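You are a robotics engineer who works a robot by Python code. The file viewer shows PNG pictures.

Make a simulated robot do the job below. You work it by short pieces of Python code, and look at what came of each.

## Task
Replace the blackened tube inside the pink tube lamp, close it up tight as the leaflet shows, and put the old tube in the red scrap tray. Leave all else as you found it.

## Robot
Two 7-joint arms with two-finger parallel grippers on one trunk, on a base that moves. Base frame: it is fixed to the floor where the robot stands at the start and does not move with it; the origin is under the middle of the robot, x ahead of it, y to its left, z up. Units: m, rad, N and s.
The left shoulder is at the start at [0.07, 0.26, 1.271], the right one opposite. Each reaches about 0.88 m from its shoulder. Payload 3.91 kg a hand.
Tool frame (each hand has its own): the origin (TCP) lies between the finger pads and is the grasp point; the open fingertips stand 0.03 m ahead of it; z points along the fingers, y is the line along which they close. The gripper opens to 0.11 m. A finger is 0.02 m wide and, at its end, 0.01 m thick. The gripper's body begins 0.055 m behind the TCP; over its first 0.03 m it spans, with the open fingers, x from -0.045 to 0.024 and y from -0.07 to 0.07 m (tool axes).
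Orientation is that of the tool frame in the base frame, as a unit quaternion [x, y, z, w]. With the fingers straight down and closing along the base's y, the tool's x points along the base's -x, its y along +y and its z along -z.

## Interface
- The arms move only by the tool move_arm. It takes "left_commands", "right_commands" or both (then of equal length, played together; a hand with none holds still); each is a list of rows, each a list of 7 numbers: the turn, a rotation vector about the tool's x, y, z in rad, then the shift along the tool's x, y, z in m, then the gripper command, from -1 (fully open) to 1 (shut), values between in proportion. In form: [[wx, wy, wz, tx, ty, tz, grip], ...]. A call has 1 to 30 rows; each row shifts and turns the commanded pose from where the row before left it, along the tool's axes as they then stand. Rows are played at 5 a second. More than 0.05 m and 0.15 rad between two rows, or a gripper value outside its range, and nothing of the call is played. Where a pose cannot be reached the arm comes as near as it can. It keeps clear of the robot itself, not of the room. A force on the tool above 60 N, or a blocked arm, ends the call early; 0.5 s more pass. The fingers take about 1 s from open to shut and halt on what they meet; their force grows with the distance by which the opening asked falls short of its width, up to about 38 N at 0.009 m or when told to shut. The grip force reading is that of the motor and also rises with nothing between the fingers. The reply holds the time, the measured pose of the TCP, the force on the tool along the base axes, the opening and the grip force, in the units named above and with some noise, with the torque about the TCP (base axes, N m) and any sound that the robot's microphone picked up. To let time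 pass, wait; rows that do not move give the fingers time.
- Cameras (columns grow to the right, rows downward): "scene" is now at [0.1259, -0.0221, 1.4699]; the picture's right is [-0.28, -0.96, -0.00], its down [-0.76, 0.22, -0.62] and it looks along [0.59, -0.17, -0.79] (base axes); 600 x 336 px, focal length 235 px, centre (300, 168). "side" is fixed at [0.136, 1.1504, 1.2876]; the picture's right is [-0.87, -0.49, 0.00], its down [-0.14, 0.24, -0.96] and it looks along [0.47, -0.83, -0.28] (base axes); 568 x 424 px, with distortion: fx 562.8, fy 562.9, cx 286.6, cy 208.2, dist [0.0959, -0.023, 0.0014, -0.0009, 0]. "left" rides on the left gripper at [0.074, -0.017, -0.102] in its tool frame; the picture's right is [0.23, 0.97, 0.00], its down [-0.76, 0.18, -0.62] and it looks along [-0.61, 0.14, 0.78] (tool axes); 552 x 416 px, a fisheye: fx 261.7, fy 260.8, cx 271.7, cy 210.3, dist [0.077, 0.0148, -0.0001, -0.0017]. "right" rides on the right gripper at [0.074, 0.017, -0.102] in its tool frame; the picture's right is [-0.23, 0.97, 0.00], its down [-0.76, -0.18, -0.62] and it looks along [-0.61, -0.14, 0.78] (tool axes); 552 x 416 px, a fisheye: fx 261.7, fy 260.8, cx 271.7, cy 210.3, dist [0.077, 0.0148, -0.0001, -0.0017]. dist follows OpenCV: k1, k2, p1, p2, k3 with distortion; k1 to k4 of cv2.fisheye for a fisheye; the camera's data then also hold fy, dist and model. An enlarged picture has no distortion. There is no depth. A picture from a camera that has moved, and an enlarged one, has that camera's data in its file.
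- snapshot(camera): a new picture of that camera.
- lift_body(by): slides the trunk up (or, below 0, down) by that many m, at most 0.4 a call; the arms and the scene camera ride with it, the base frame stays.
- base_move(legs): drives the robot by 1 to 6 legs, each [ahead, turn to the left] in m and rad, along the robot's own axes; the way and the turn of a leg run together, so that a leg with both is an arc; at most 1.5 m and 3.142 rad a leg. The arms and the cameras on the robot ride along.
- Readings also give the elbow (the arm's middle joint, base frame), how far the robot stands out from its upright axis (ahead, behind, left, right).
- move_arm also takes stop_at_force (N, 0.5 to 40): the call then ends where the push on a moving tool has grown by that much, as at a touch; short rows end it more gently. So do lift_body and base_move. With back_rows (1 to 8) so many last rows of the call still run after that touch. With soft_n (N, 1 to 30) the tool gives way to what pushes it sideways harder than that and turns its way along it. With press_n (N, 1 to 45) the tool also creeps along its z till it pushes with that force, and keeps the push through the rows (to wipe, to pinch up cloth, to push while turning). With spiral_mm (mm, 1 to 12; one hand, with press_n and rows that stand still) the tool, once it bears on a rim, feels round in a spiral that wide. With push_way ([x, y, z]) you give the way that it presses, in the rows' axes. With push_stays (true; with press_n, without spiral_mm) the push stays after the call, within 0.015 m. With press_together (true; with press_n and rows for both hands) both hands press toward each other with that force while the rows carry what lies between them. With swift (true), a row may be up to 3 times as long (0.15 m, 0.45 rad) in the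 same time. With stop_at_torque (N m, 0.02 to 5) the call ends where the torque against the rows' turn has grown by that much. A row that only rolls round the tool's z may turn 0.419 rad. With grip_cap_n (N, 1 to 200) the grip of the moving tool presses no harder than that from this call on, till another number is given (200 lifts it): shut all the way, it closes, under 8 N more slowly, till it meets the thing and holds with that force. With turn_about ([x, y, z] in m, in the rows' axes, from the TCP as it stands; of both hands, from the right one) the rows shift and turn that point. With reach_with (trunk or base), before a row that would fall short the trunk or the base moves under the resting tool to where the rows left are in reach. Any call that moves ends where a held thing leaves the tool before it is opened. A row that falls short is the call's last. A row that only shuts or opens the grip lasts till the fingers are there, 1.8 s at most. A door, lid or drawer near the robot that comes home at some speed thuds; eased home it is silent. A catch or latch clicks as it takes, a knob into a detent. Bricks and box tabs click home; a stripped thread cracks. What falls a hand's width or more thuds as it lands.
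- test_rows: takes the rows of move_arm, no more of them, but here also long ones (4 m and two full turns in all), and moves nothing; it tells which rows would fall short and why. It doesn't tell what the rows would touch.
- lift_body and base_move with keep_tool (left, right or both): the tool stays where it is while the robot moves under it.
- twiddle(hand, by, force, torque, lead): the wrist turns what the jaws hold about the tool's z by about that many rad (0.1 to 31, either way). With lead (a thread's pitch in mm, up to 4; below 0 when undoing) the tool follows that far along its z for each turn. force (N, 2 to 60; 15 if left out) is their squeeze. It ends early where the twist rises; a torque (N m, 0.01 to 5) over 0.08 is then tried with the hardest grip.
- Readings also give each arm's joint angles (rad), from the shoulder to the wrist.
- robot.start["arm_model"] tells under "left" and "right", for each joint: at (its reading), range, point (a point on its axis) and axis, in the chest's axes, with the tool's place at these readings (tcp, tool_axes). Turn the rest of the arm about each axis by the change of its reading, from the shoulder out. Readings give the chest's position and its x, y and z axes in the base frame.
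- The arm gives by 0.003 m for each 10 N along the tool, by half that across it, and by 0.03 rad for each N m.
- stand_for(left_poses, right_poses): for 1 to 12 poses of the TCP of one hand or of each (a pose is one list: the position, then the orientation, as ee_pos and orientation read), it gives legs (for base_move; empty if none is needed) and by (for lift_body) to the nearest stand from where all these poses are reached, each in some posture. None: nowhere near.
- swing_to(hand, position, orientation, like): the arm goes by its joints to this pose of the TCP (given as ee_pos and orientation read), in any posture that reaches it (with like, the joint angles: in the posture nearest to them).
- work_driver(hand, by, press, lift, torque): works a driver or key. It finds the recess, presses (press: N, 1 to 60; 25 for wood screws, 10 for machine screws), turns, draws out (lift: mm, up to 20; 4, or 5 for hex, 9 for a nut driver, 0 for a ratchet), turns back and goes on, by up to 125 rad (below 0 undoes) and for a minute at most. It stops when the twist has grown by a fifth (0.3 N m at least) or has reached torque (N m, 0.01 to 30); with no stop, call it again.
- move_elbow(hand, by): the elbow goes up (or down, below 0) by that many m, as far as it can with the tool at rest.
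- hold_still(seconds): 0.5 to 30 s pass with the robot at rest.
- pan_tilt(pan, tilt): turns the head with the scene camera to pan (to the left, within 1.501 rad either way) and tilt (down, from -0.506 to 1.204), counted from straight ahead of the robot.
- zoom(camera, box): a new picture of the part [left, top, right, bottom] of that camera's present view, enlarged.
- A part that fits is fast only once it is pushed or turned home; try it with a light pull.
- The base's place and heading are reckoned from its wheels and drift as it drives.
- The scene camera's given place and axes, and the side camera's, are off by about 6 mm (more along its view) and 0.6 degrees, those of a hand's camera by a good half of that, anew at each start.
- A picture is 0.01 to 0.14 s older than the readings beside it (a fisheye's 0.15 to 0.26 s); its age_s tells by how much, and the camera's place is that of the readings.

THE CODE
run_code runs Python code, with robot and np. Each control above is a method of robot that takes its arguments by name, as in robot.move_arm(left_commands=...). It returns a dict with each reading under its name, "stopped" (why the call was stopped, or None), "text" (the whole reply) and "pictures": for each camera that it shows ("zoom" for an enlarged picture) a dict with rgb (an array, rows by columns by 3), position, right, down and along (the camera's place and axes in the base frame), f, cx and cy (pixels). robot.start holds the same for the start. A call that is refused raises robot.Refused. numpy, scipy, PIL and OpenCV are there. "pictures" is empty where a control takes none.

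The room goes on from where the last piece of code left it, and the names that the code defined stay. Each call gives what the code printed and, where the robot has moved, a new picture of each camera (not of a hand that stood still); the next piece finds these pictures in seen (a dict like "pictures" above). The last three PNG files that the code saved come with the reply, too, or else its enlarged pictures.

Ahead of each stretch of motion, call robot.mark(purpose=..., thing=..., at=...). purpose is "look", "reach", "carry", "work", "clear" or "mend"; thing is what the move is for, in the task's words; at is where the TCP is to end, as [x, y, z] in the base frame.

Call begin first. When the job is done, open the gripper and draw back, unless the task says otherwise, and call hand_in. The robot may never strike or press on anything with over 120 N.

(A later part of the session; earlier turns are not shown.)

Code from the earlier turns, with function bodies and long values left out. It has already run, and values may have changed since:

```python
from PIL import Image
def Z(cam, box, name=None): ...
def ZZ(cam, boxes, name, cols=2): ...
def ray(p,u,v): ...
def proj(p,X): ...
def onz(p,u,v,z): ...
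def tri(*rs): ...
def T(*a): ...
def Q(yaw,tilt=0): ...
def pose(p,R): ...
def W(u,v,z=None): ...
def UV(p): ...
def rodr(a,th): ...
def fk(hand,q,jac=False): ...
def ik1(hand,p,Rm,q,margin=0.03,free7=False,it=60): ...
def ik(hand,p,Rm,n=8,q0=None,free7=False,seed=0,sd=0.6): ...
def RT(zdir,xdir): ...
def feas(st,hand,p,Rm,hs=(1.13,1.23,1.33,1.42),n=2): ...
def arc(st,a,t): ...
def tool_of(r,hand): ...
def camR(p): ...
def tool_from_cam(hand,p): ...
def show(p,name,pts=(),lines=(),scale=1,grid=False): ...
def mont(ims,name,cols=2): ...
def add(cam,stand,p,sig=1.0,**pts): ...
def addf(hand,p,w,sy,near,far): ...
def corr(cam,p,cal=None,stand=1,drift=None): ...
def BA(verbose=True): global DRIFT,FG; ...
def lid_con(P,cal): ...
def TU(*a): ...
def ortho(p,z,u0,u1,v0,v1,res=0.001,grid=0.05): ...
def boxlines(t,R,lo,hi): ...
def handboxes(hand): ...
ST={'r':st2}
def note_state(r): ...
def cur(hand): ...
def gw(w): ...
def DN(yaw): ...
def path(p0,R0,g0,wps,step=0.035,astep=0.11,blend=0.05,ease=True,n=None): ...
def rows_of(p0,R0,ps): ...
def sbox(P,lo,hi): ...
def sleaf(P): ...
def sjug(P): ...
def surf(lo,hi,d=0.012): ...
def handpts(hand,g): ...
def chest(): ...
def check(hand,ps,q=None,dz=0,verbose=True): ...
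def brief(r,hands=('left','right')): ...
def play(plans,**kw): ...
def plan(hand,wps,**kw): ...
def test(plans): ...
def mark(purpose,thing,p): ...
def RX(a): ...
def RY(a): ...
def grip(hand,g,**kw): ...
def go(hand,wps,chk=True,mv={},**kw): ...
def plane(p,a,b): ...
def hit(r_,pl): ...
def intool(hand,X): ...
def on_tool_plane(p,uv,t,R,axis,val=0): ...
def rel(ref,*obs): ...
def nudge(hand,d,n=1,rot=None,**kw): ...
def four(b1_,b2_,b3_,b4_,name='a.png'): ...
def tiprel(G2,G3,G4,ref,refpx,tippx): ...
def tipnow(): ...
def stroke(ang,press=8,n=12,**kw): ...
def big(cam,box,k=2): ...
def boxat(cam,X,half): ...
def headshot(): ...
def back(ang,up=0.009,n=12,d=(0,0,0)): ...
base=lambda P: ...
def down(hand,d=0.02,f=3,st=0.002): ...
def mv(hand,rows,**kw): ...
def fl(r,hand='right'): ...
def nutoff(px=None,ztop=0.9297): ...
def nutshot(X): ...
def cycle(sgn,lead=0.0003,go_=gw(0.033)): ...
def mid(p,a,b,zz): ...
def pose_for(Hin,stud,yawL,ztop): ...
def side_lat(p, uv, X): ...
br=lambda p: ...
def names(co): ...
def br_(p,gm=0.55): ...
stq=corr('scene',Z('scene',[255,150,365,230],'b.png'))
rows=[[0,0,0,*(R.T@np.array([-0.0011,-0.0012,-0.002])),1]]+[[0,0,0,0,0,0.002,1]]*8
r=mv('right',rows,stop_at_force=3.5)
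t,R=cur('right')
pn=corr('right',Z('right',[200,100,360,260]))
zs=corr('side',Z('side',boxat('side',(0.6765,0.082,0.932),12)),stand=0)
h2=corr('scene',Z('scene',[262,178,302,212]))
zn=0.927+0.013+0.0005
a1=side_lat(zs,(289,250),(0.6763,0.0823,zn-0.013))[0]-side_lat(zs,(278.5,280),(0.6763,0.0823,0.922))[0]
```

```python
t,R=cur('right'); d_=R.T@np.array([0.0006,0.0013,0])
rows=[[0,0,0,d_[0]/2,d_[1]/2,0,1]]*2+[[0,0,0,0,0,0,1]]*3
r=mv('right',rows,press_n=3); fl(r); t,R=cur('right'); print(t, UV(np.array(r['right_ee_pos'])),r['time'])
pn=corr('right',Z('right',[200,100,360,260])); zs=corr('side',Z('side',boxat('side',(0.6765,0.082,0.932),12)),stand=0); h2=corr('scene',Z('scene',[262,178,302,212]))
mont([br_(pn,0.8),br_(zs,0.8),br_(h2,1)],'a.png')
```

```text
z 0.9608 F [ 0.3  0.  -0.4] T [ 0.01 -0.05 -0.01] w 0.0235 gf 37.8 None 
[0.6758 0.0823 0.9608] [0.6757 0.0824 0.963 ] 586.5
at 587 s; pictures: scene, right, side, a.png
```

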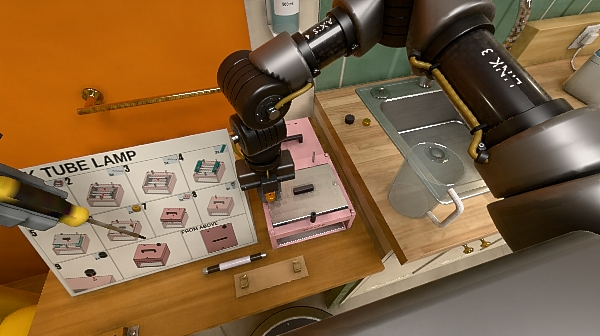

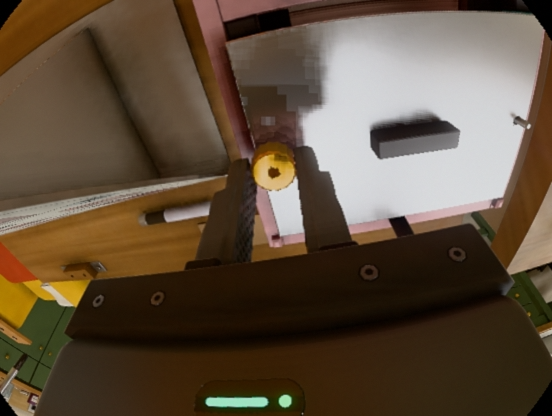

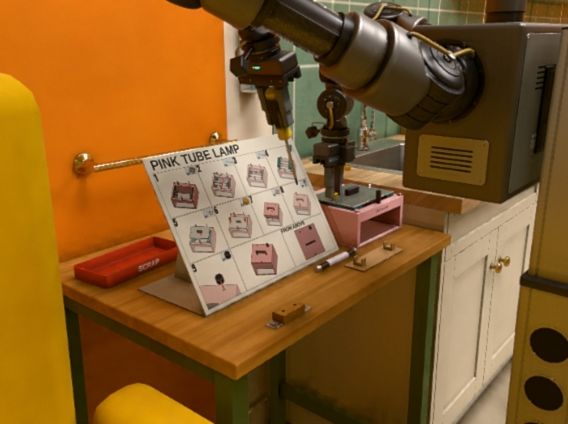

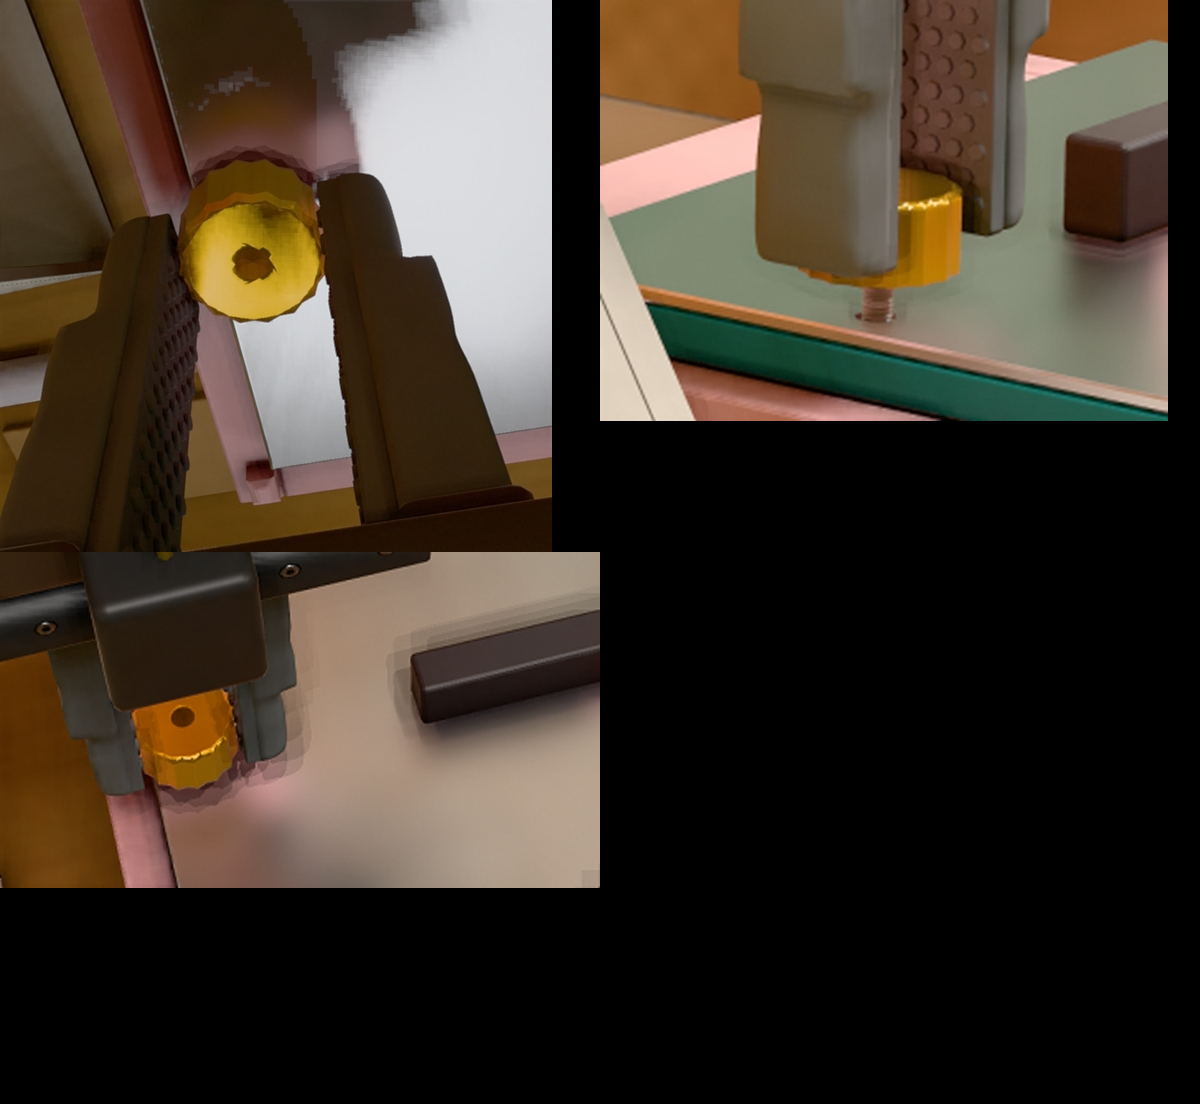

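```python
r=mv('right',[[0,0,0,0,0,0.002,1]]*5,stop_at_force=3.5); fl(r); t,R=cur('right'); print(t, UV(np.array(r['right_ee_pos'])),r['time'])
pn=corr('right',Z('right',[200,100,360,260])); zs=corr('side',Z('side',boxat('side',(0.6765,0.082,0.932),12)),stand=0)
mont([br_(pn,0.8),show(zs,None,[W(0.6763,0.0823,zz) for zz in (0.9165,0.9297,0.9319)])],'a.png')
```

```text
z 0.9561 F [ 0.1  0.5 -1.4] T [-0.05  0.    0.  ] w 0.0235 gf 38.1 stopped in row 4 (right hand): the force on the tool changed by as much as was asked; the commanded pose now lies on the row's line, as far along as the tool got 
[0.6748 0.0817 0.9561] [0.6734 0.0814 0.9566] 587.9
at 588 s; pictures: scene, right, side, a.png
```

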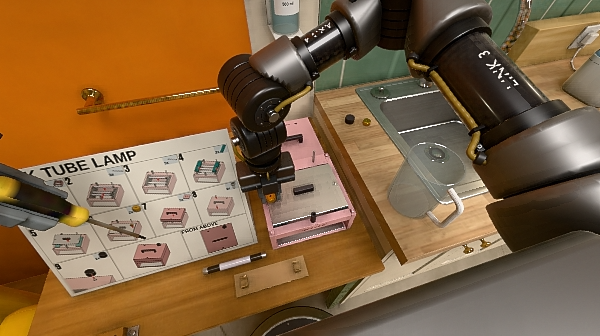

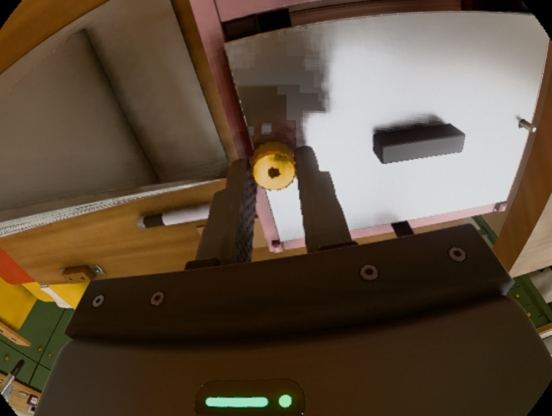

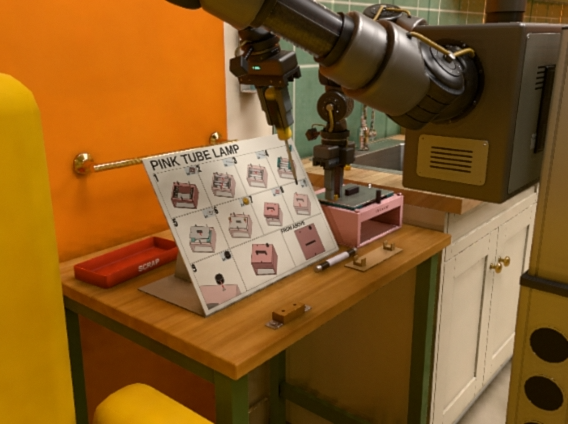

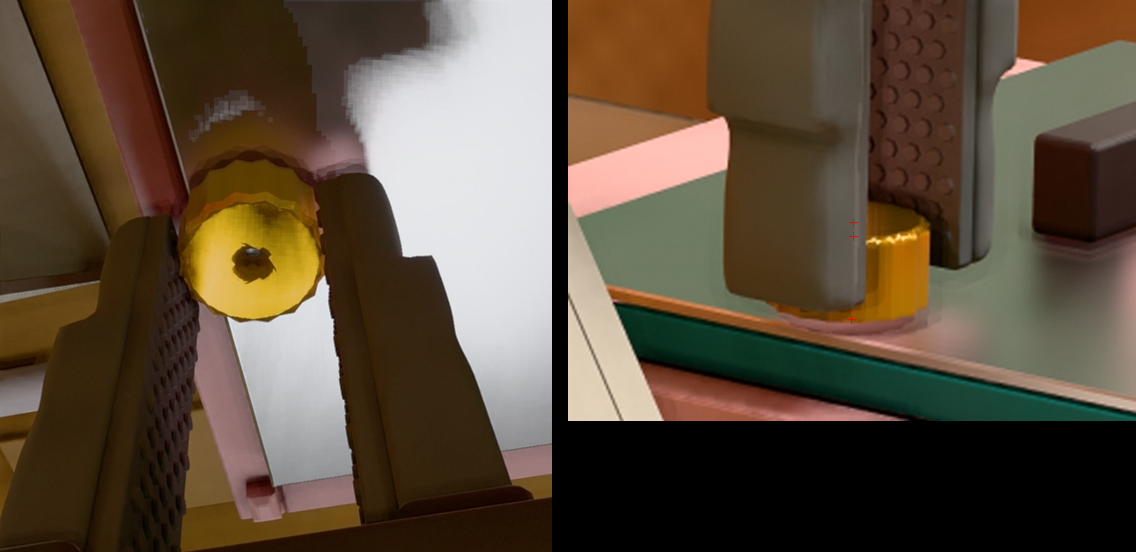

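```python
mark('work','thumb nut',(0.6763,0.0823,0.952))
r=mv('right',[[0,0,2.62/8,0,0,0,1]]*8,press_n=3,turn_about=[0.0018,0,0.02]); fl(r); t,R=cur('right'); print(t,R[:,0],r['time'],r['right_joint angles'])
pn=corr('right',Z('right',[200,100,360,260])); zs=corr('side',Z('side',boxat('side',(0.6765,0.082,0.932),12)),stand=0)
mont([br_(pn,0.8),show(zs,None,[W(0.6763,0.0823,zz) for zz in (0.9165,0.9297,0.9319)])],'a.png')
```

```text
z 0.9555 F [ 1.7 -2.3  1.1] T [0.04 0.03 0.03] w 0.0235 gf 38.2 None 
[0.6784 0.0837 0.9555] [-0.8653 -0.5012 -0.0013] 590.0 [1.682, 0.091, -1.717, 1.934, -1.403, 0.054, 2.887]
at 590 s; pictures: scene, right, side, a.png
```

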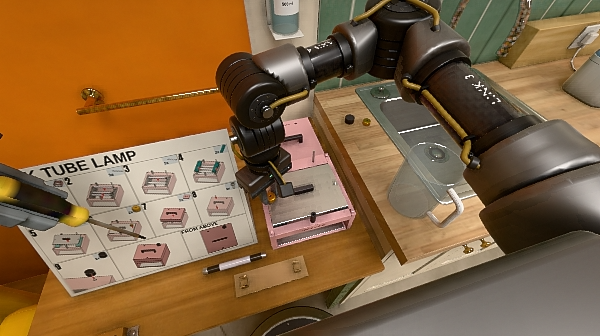

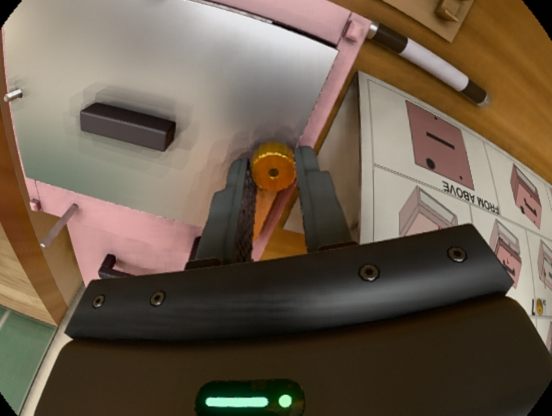

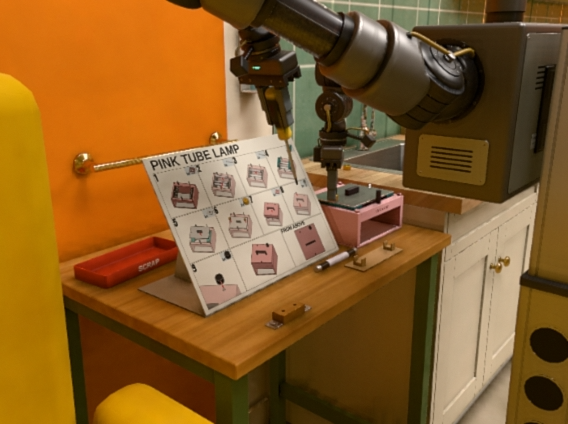

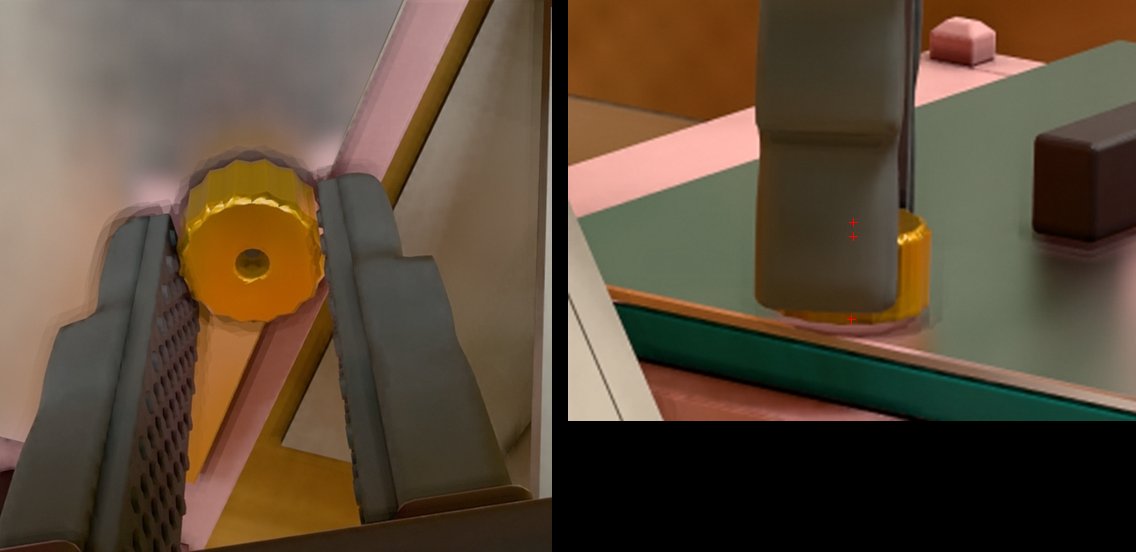

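```python
SB=2.62
def wind(dx=0,dy=0,dz=0.0003,go_=gw(0.033),ang=SB):
    return mv('right',[[0,0,0,0,0,0,go_],[0,0,-ang/7,dx,dy,0,go_]]+[[0,0,-ang/7,0,0,0,go_]]*5+[[0,0,-ang/7,0,0,dz,go_]])
def turn(ang=SB,n=7,**kw):
    r=mv('right',[[0,0,0,0,0,0,1]]+[[0,0,ang/n,0,0,0,1]]*n,**kw); fl(r); return r
HN=[]
def nsh(X=(0.6763,0.0823)):
    zs=corr('side',Z('side',boxat('side',(X[0],X[1],0.932),12)),stand=0); return show(zs,None,[W(X[0],X[1],zz) for zz in (0.9165,0.9297,0.9319)])
r=wind(0.0018,0); t,R,pn=nutoff(); print(t,R[:,0],r['right_joint angles']); i1=nsh()
mont([br_(pn,0.8),i1],'a.png')
```

```text
[0.6775 0.0819 0.9535] [ 1.      0.0058 -0.0053] [1.876, 0.038, -1.997, 1.963, -1.073, 0.134, 0.318]
at 592 s; pictures: scene, right, side, a.png
```

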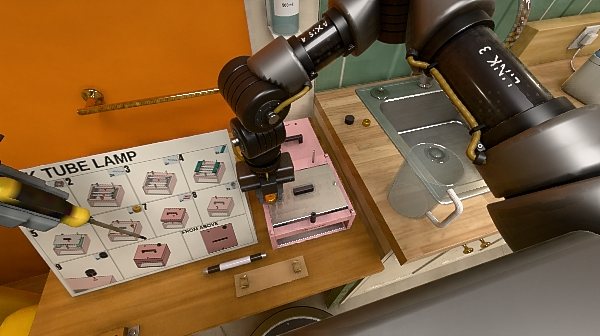

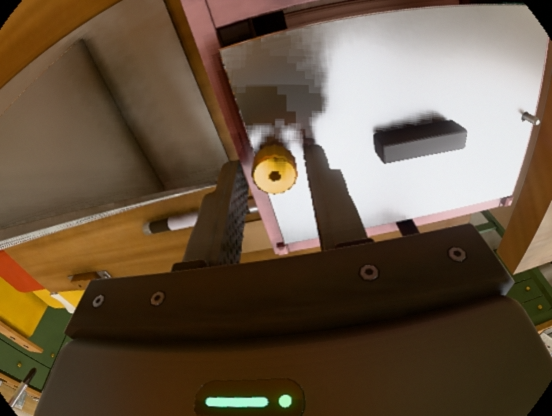

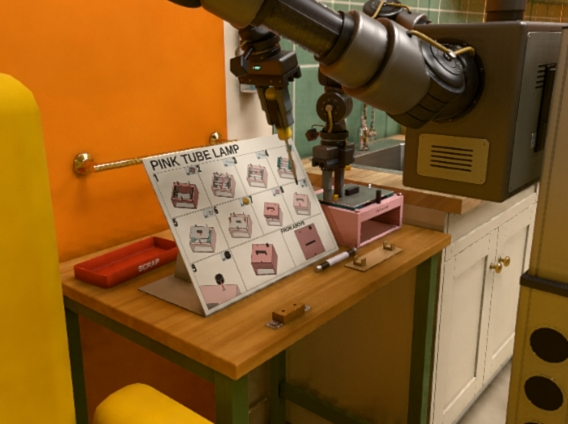

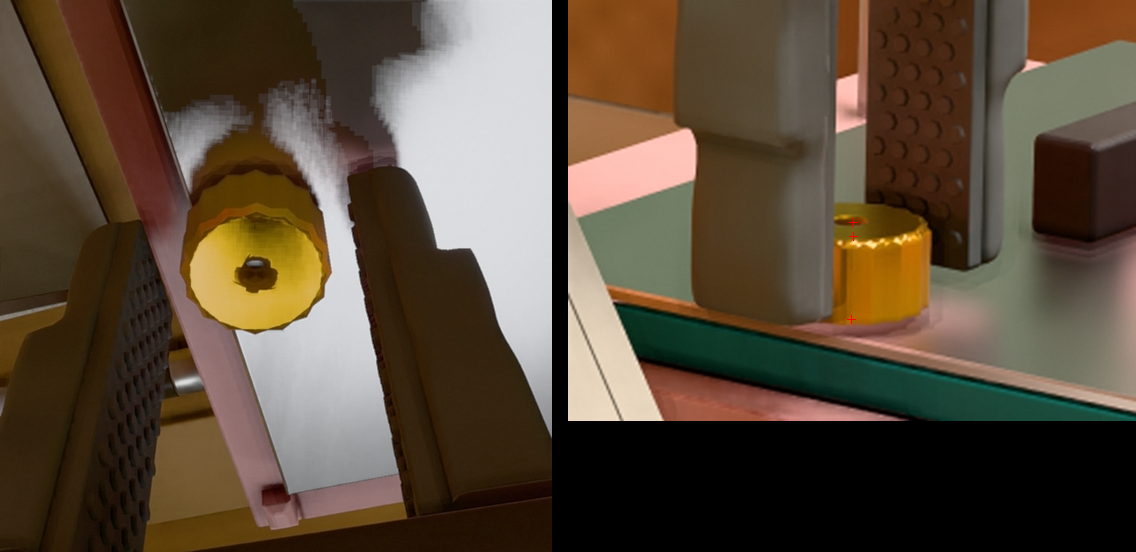

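```python
ims_=[i1]
for k_ in range(3):
    r=turn(press_n=2.5,stop_at_torque=0.15) if k_==0 else turn(stop_at_torque=0.15)
    if r['stopped']: break
    r=wind(); t,R,pn=nutoff(); print(t,r['time']); ims_.append(nsh())
mont([i.crop((134,120,434,360)) for i in ims_]+[br_(pn,0.8).crop((104,150,404,390))],'a.png',cols=3)
```

```text
z 0.9537 F [-1.1 -3.6  0.2] T [0.01 0.07 0.01] w 0.0233 gf 38.5 None 
[0.6771 0.0829 0.9519] 597.6
z 0.9516 F [-2.2 -0.3  0.1] T [-0.01 -0.03  0.05] w 0.0231 gf 38.0 None 
[0.6785 0.0828 0.9527] 602.5
z 0.9517 F [-3.  -2.2 -0.2] T [-0.02 -0.03  0.01] w 0.0231 gf 38.0 None 
[0.6769 0.0828 0.9513] 607.1
at 607 s; pictures: scene, side, a.png
```

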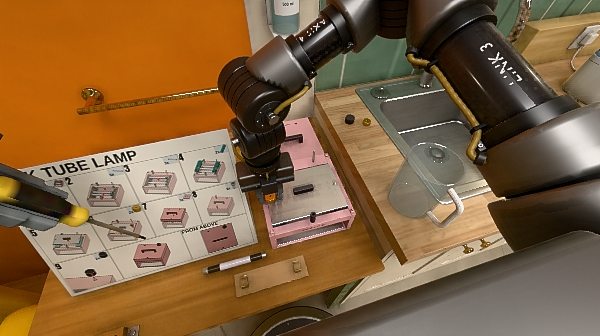

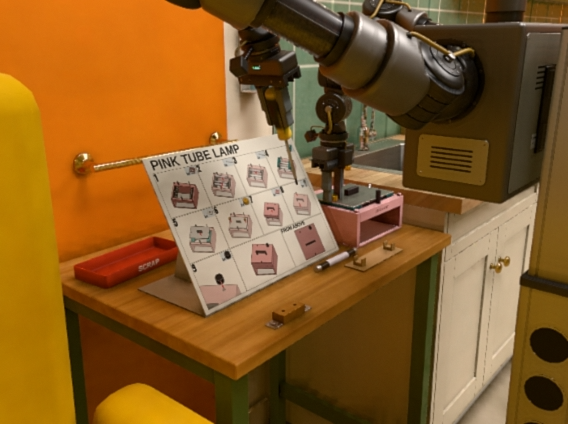

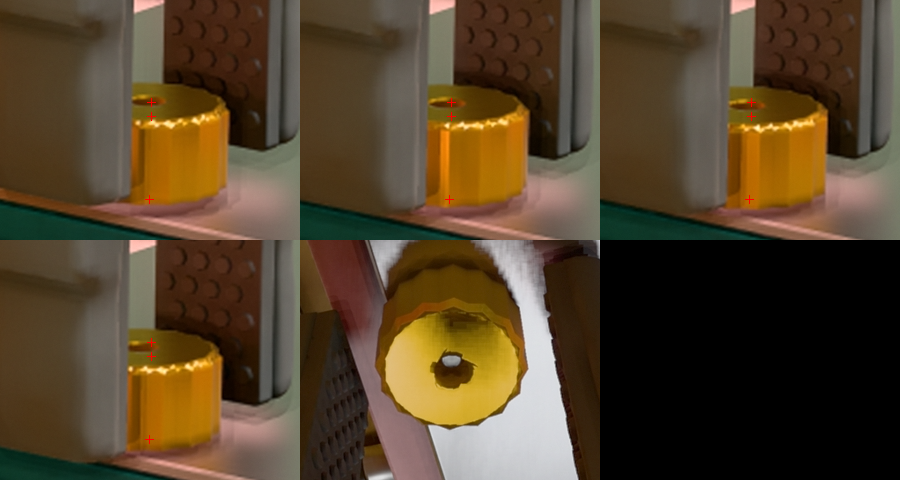

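```python
ims_=[ims_[-1]]
for k_ in range(5):
    r=turn(stop_at_torque=0.15)
    if r['stopped']: break
    r=wind(dz=0); t,R,pn=nutoff(); print(t,r['time']); ims_.append(nsh())
t,R,pn=nutoff(); print(t,R[:,0],r['right_joint angles']); ims_.append(nsh())
mont([i.crop((134,120,434,360)) for i in ims_]+[br_(pn,0.8).crop((104,150,404,390))],'a.png',cols=3)
```

```text
z 0.9524 F [-0.3  2.9  0.1] T [ 0.02  0.02 -0.01] w 0.0235 gf 38.1 None 
[0.6769 0.0824 0.9519] 611.7
z 0.9517 F [0.8 1.7 0.6] T [0.05 0.06 0.05] w 0.0233 gf 37.8 None 
[0.6789 0.0826 0.951 ] 616.6
z 0.951 F [-0.7 -0.5  0.4] T [ 0.1  -0.02  0.03] w 0.0233 gf 38.0 None 
[0.6775 0.0828 0.9535] 621.3
z 0.9529 F [ 0.6 -0.6  0.1] T [-0.03  0.03 -0.3 ] w 0.0232 gf 37.9 stopped in row 6 (right hand): the torque grew by the amount asked; the commanded pose is now the measured one 
[0.6778 0.0829 0.9529] [ 0.4259 -0.9047 -0.0054] [1.843, 0.054, -1.948, 1.96, -1.133, 0.12, 1.44]
at 623 s; pictures: scene, right, side, a.png
```

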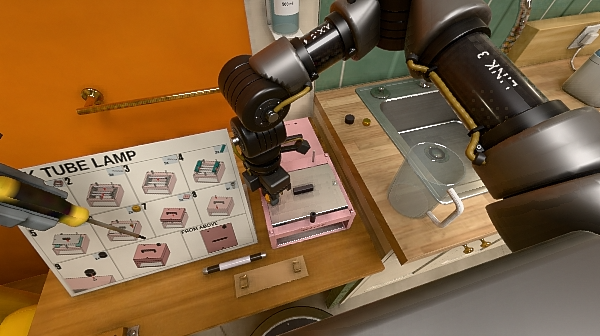

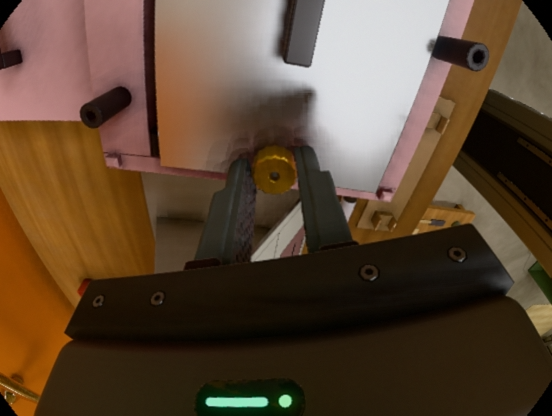

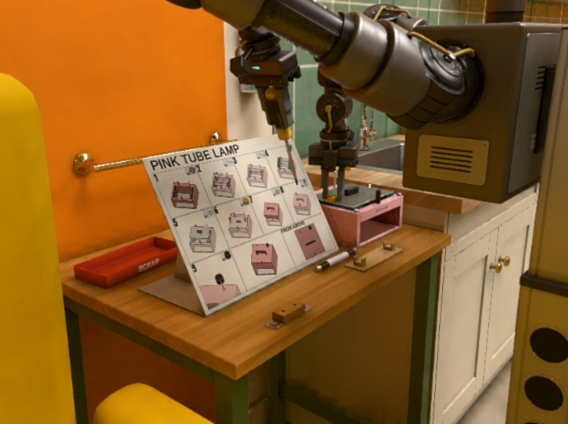

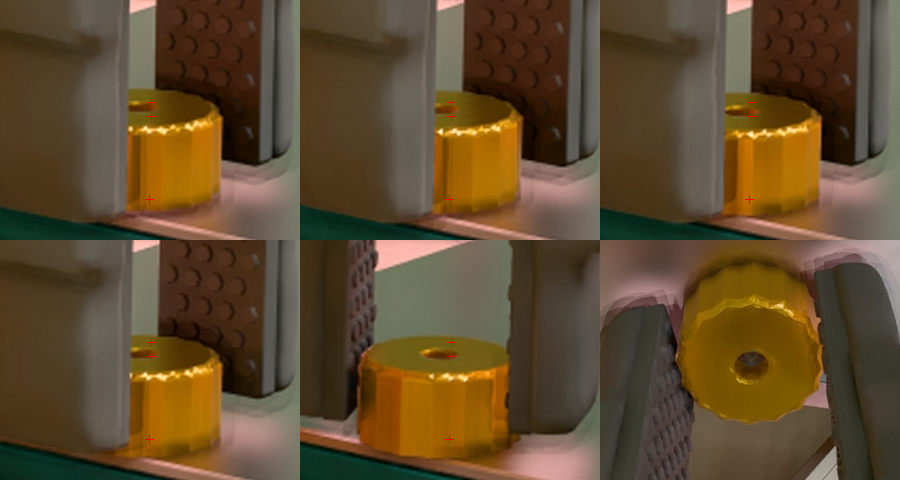

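```python
sq2=corr('scene',Z('scene',[255,150,365,230],'a.png')); nq=corr('scene',Z('scene',[330,105,380,140],'b.png'))
print(ST['r']['right_wrist_torque'])
```

```text
[-0.02, 0.03, -0.3]
at 623 s; pictures: a.png, b.png
```

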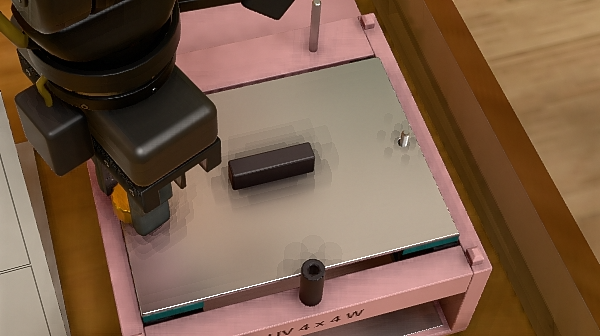

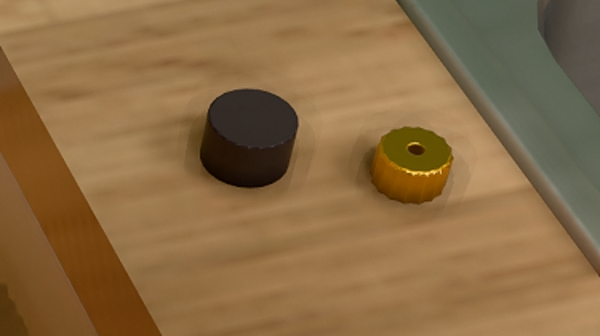

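```python
r=mv('right',[[0,0,0.02,0,0,0,1]]*12,stop_at_torque=0.62); fl(r); t,R=cur('right'); print(t,R[:,0],r['right_joint angles'],r['time'])
sq3=corr('scene',Z('scene',[255,150,365,230],'a.png'))
```

```text
z 0.9541 F [ 3.5 -1.3  1.3] T [-0.06  0.01  0.34] w 0.0233 gf 38.2 None 
[0.6781 0.0834 0.9541] [ 0.2225 -0.9749 -0.0025] [1.829, 0.056, -1.927, 1.96, -1.161, 0.112, 1.656] 626.7
at 627 s; pictures: scene, right, side, a.png
```

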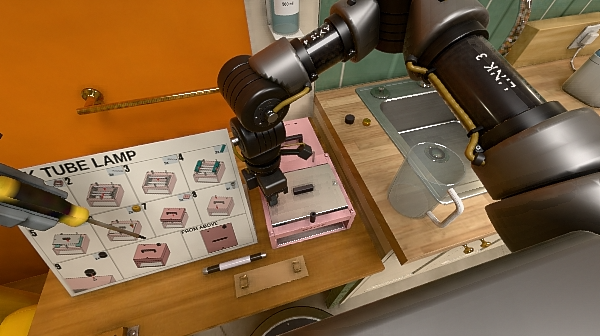

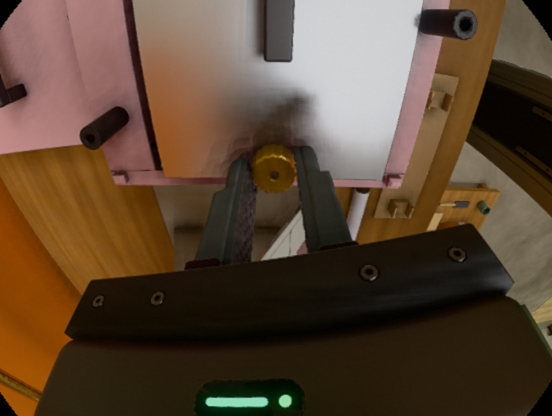

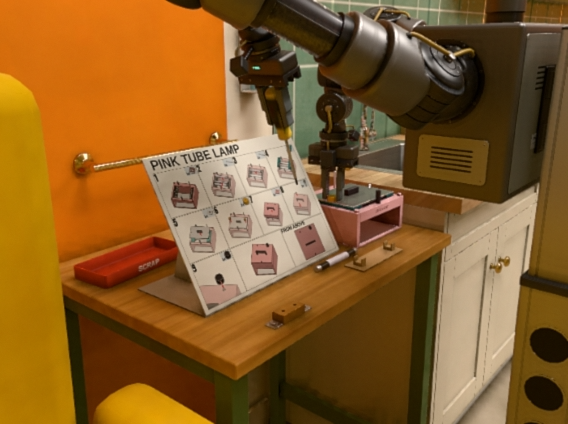

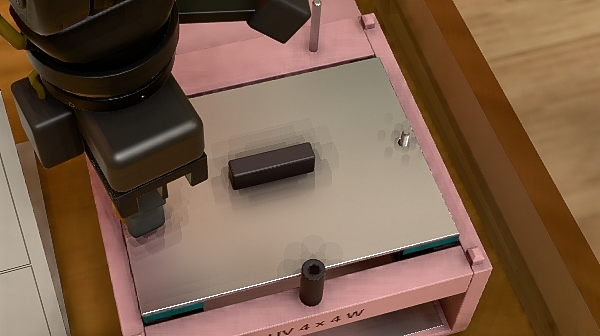

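```python
t,R,pn2=nutoff()
mont([br_(x,0.6).crop((154,150,354,350)).resize((560,560),Image.LANCZOS) for x in (pn,pn2)],'a.png')
```

```text
at 627 s; pictures: a.png
```

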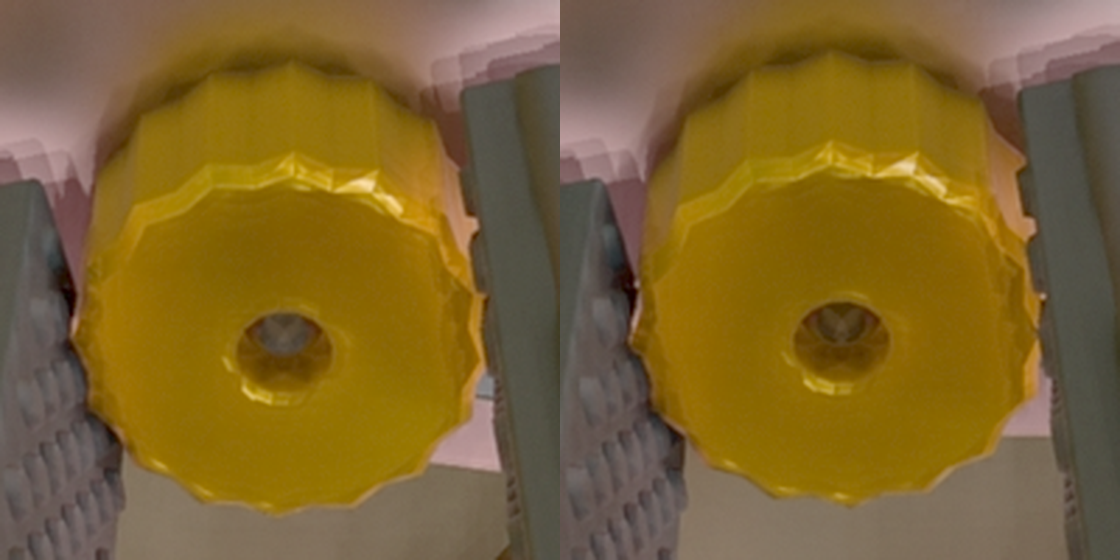

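```python
n1p=UV(onz(nq,416,149,0.920)); SRp=UV(onz(sq3,406,130,0.927)); print(n1p,SRp)
mark('clear','thumb nut',(0.678,0.083,0.99))
r=mv('right',[[0,0,0,0,0,0,gw(0.036)]]); fl(r)
t,R=cur('right')
N1go=np.array([0.8715,-0.2680,0.9445])
wps=[((t[0],t[1],1.005),None,None,0.025),((0.79,-0.12,1.018),DN(150),None,0.05),((N1go[0]-0.002,N1go[1],0.99),DN(180),None,0.025),(N1go,None)]
pl=plan('right',wps,step=0.035,astep=0.13); check('right',pl[2])
mark('reach','thumb nut',N1go)
r=play({'right':pl}); print(cur('right'))
t,R,pn=nutoff(); Image.fromarray(pn['rgb']).save('a.png')
```

```text
[ 0.869 -0.269  0.92 ] [ 0.6769 -0.0844  0.927 ]
z 0.9526 F [ 1.  -0.2  0.5] T [-0.01  0.03 -0.02] w 0.0364 gf 0.1 None 
right 16 rows; ik fails [] q end [ 1.89  0.53 -2.42  1.28 -0.98  0.45 -0.8 ] elbow [ 0.651 -0.317  1.308] near {('leaf', 'body'): (0.021, 0), ('lamp', 'finger'): (0.018, 0), ('counter', 'finger'): (0.006, 15)}
t 631.1 stopped None chest z 1.2214
  right [ 0.8721 -0.2651  0.9452] F [0.2 0.1 0.5] T [-0.01  0.02 -0.01] w 0.0364 gf 0.0 q [1.826, 0.578, -2.225, 1.25, -1.14, 0.365, -0.888]
  > right joints allow a turn about the tool's z of: [4.014, -2.269]
(array([ 0.8713, -0.2658,  0.9439]), array([[ 1.    , -0.0017, -0.0011],
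       [-0.0017, -1.    ,  0.0059],
       [-0.0011, -0.0059, -1.    ]]))
at 631 s; pictures: scene, right, side, a.png
```

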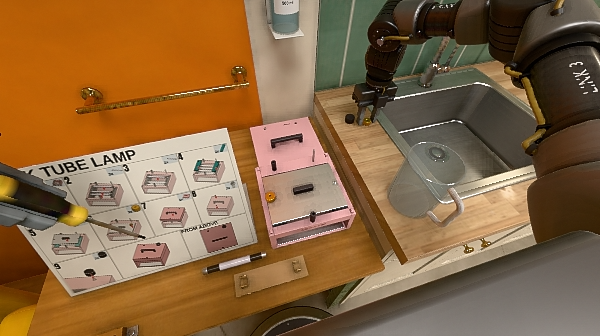

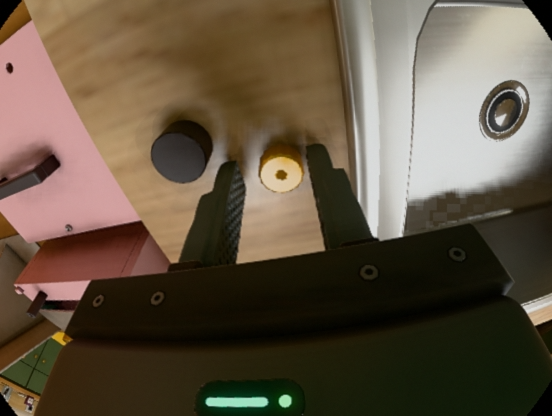

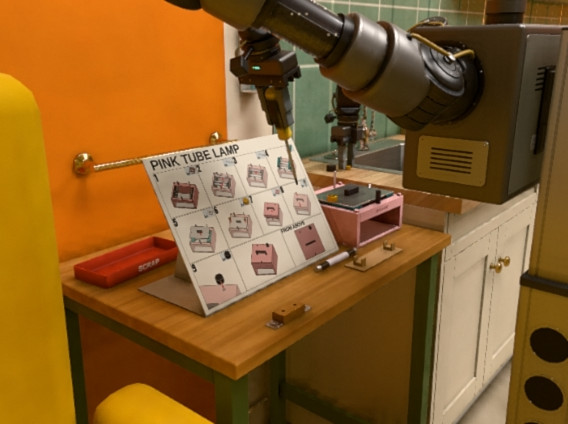

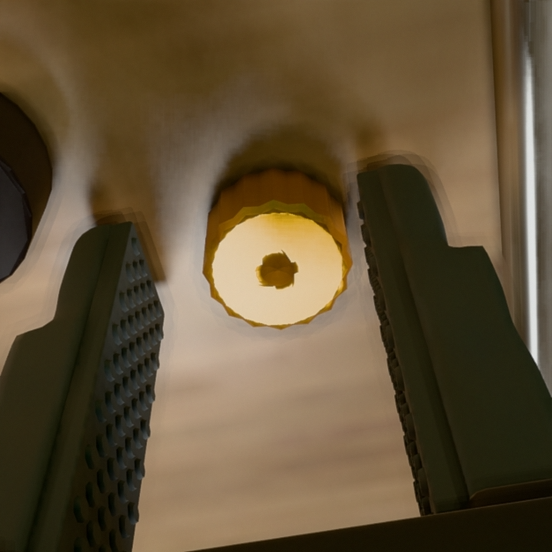

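```python
o_=on_tool_plane(pn,(277,271),t,R,2,t[2]-0.920)-np.array([-0.0006,0,0]); print(o_)
r=mv('right',[[0,0,0,float(o_[0]),float(o_[1]),0.002,gw(0.031)],[0,0,0,0,0,0,1]]); fl(r)
t,R,pn=nutoff(); print(t); tgrip=t.copy()
sq4=corr('scene',Z('scene',[305,165,345,195]))
if abs(r['right_grip_width']-0.0235)<0.002:
    Rn_=DN(180); hovN=np.r_[0.6772,-0.0840,0.9675]
    wps=[((t[0]-0.003,t[1]+0.002,0.995),None,None,0.03),((0.72,-0.135,1.005),None,None,0.04),((hovN[0]+0.001,hovN[1]-0.002,0.99),Rn_,None,0.012),(hovN,Rn_)]
    pl=plan('right',wps,step=0.033); check('right',pl[2])
    mark('carry','thumb nut',np.r_[hovN[:2],0.9545])
    r=play({'right':pl}); t,R=cur('right'); print(t,R)
    pn=corr('right',Z('right',[200,100,360,260])); zs=corr('side',Z('side',boxat('side',(0.677,-0.084,0.932),12)),stand=0); h2=corr('scene',Z('scene',[305,165,345,195]))
    mont([br_(pn,0.8),br_(zs,0.8),br_(h2,1),br_(sq4,1)],'a.png')
```

```text
[-0.0012  0.0034  0.0239]
z 0.9401 F [-0.4  0.6  1.2] T [-0.02  0.01  0.04] w 0.0231 gf 38.1 None 
[ 0.8698 -0.2694  0.9401]
right 12 rows; ik fails [] q end [ 1.88  0.51 -1.98  2.22 -1.21  0.07  0.09] elbow [ 0.655 -0.304  1.316] near {('counter', 'finger'): (0.013, 0), ('lamp', 'finger'): (0.021, 11)}
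t 634.9 stopped None chest z 1.2245
  right [ 0.6753 -0.0843  0.9692] F [-0.2 -0.1 -1. ] T [0.   0.   0.03] w 0.0231 gf 37.7 q [1.868, 0.518, -1.963, 2.218, -1.227, 0.066, 0.091]
  > right joints allow a turn about the tool's z of: [2.793, -2.967]
[ 0.6772 -0.0856  0.9667] [[ 1.     -0.0018 -0.0031]
 [-0.0018 -1.     -0.0021]
 [-0.0031  0.0021 -1.    ]]
at 635 s; pictures: scene, right, side, a.png
```

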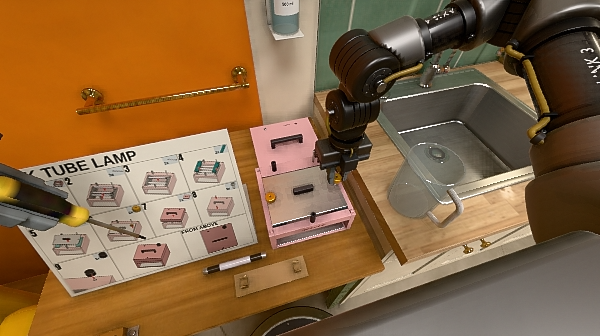

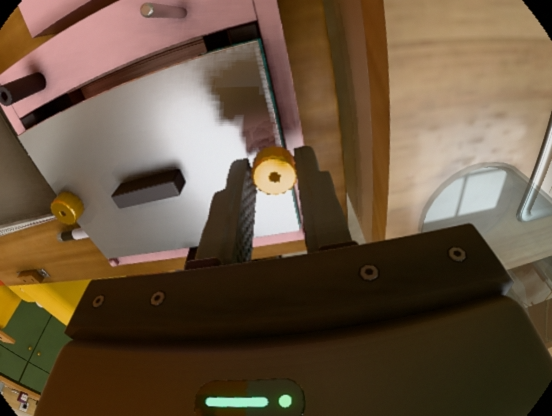

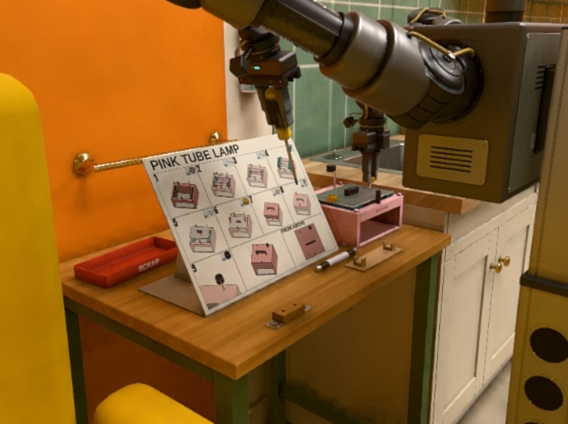

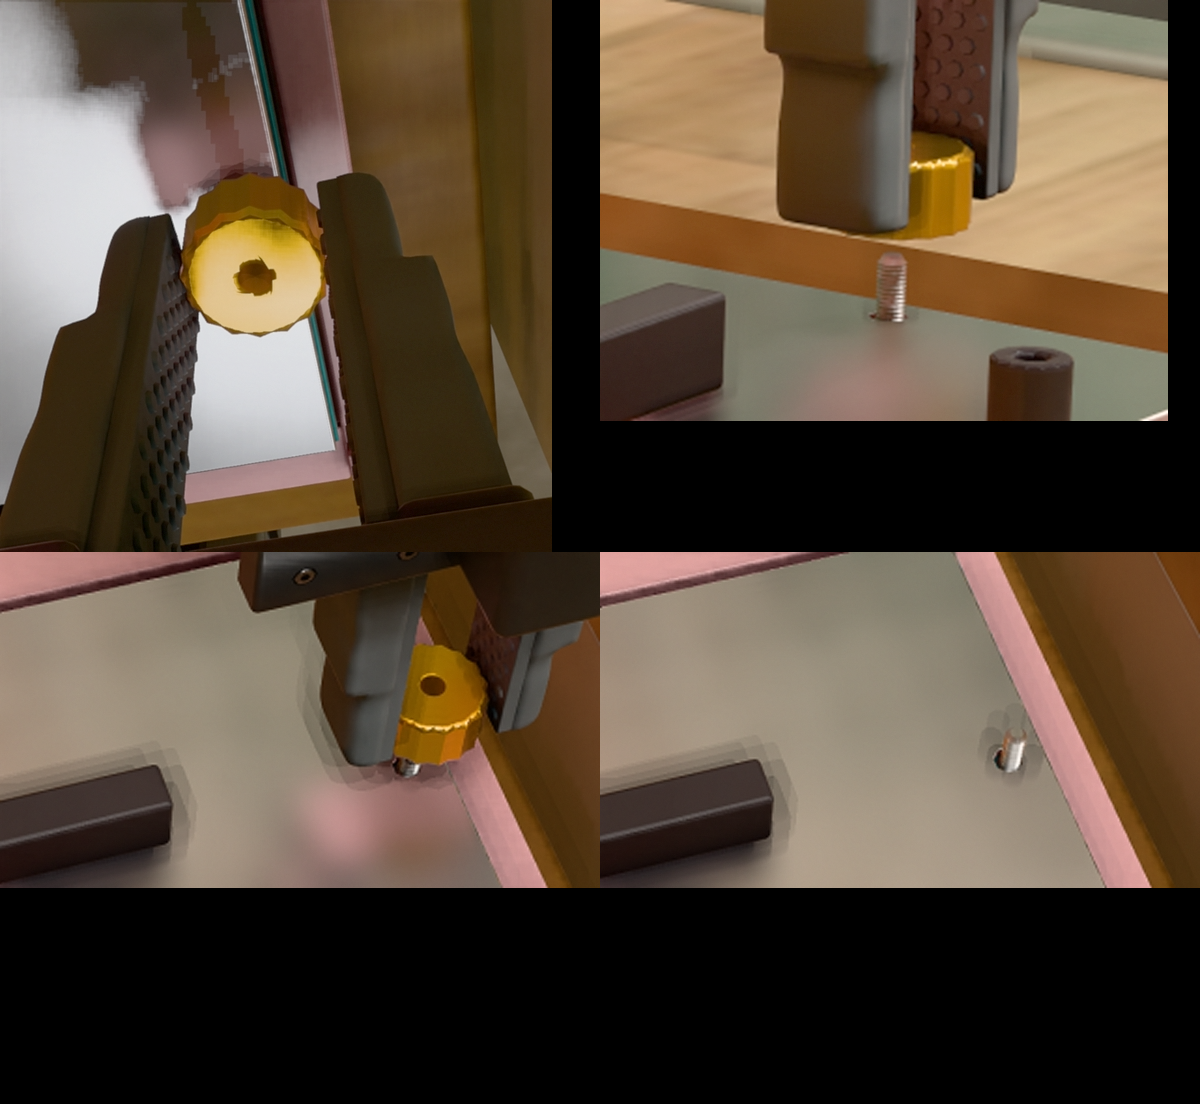

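```python
zn=0.9457
a1=side_lat(zs,(299,215),(0.677,-0.084,zn-0.013))[0]-side_lat(zs,(292,260),(0.677,-0.084,0.927))[0]
off=UV(onz(h2,171,251,0.933))-UV(onz(sq4,172,245,0.933))
print(a1,'nut',UV(onz(h2,433,133,zn)),'stud',UV(onz(sq4,417,183,0.927))+off,'off',off,'stud base',UV(onz(h2,408,215,0.9165)),UV(onz(sq4,410,211,0.9165))+off)
print(TU((h2,433,133),(zs,299,150)), TU((sq4,417,183),(zs,292,256)))
```

```text
0.0007999999999999999 nut [ 0.6761 -0.0859  0.9457] stud [ 0.6745 -0.0836  0.927 ] off [-0.0001  0.0002  0.    ] stud base [ 0.6745 -0.0832  0.9165] [ 0.674  -0.0832  0.9165]
(array([ 0.677 , -0.0865,  0.9441]), [0.0001, 0.0001]) (array([ 0.6753, -0.0839,  0.9265]), [0.0004, 0.0004])
at 635 s; pictures: none, as the robot has not moved
```

```python
t,R=cur('right')
rows=[[0,0,0,*(R.T@np.array([-0.0007,0.0019,-0.002])),1]]+[[0,0,0,0,0,0.002,1]]*8
r=mv('right',rows,stop_at_force=3.5); fl(r); t,R=cur('right'); print(t, UV(np.array(r['right_ee_pos'])))
pn=corr('right',Z('right',[200,100,360,260])); zs=corr('side',Z('side',boxat('side',(0.677,-0.084,0.932),12)),stand=0); h2=corr('scene',Z('scene',[305,165,345,195]))
mont([br_(pn,0.8),br_(zs,0.8),br_(h2,1),br_(sq4,1)],'a.png')
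```

```text
z 0.9612 F [-0.3 -1.3 -1.9] T [-0.04 -0.01  0.06] w 0.0231 gf 37.7 stopped in row 5 (right hand): the force on the tool changed by as much as was asked; the commanded pose now lies on the row's line, as far along as the tool got 
[ 0.6775 -0.0836  0.9612] [ 0.6778 -0.0823  0.9613]
at 636 s; pictures: scene, right, side, a.png
```

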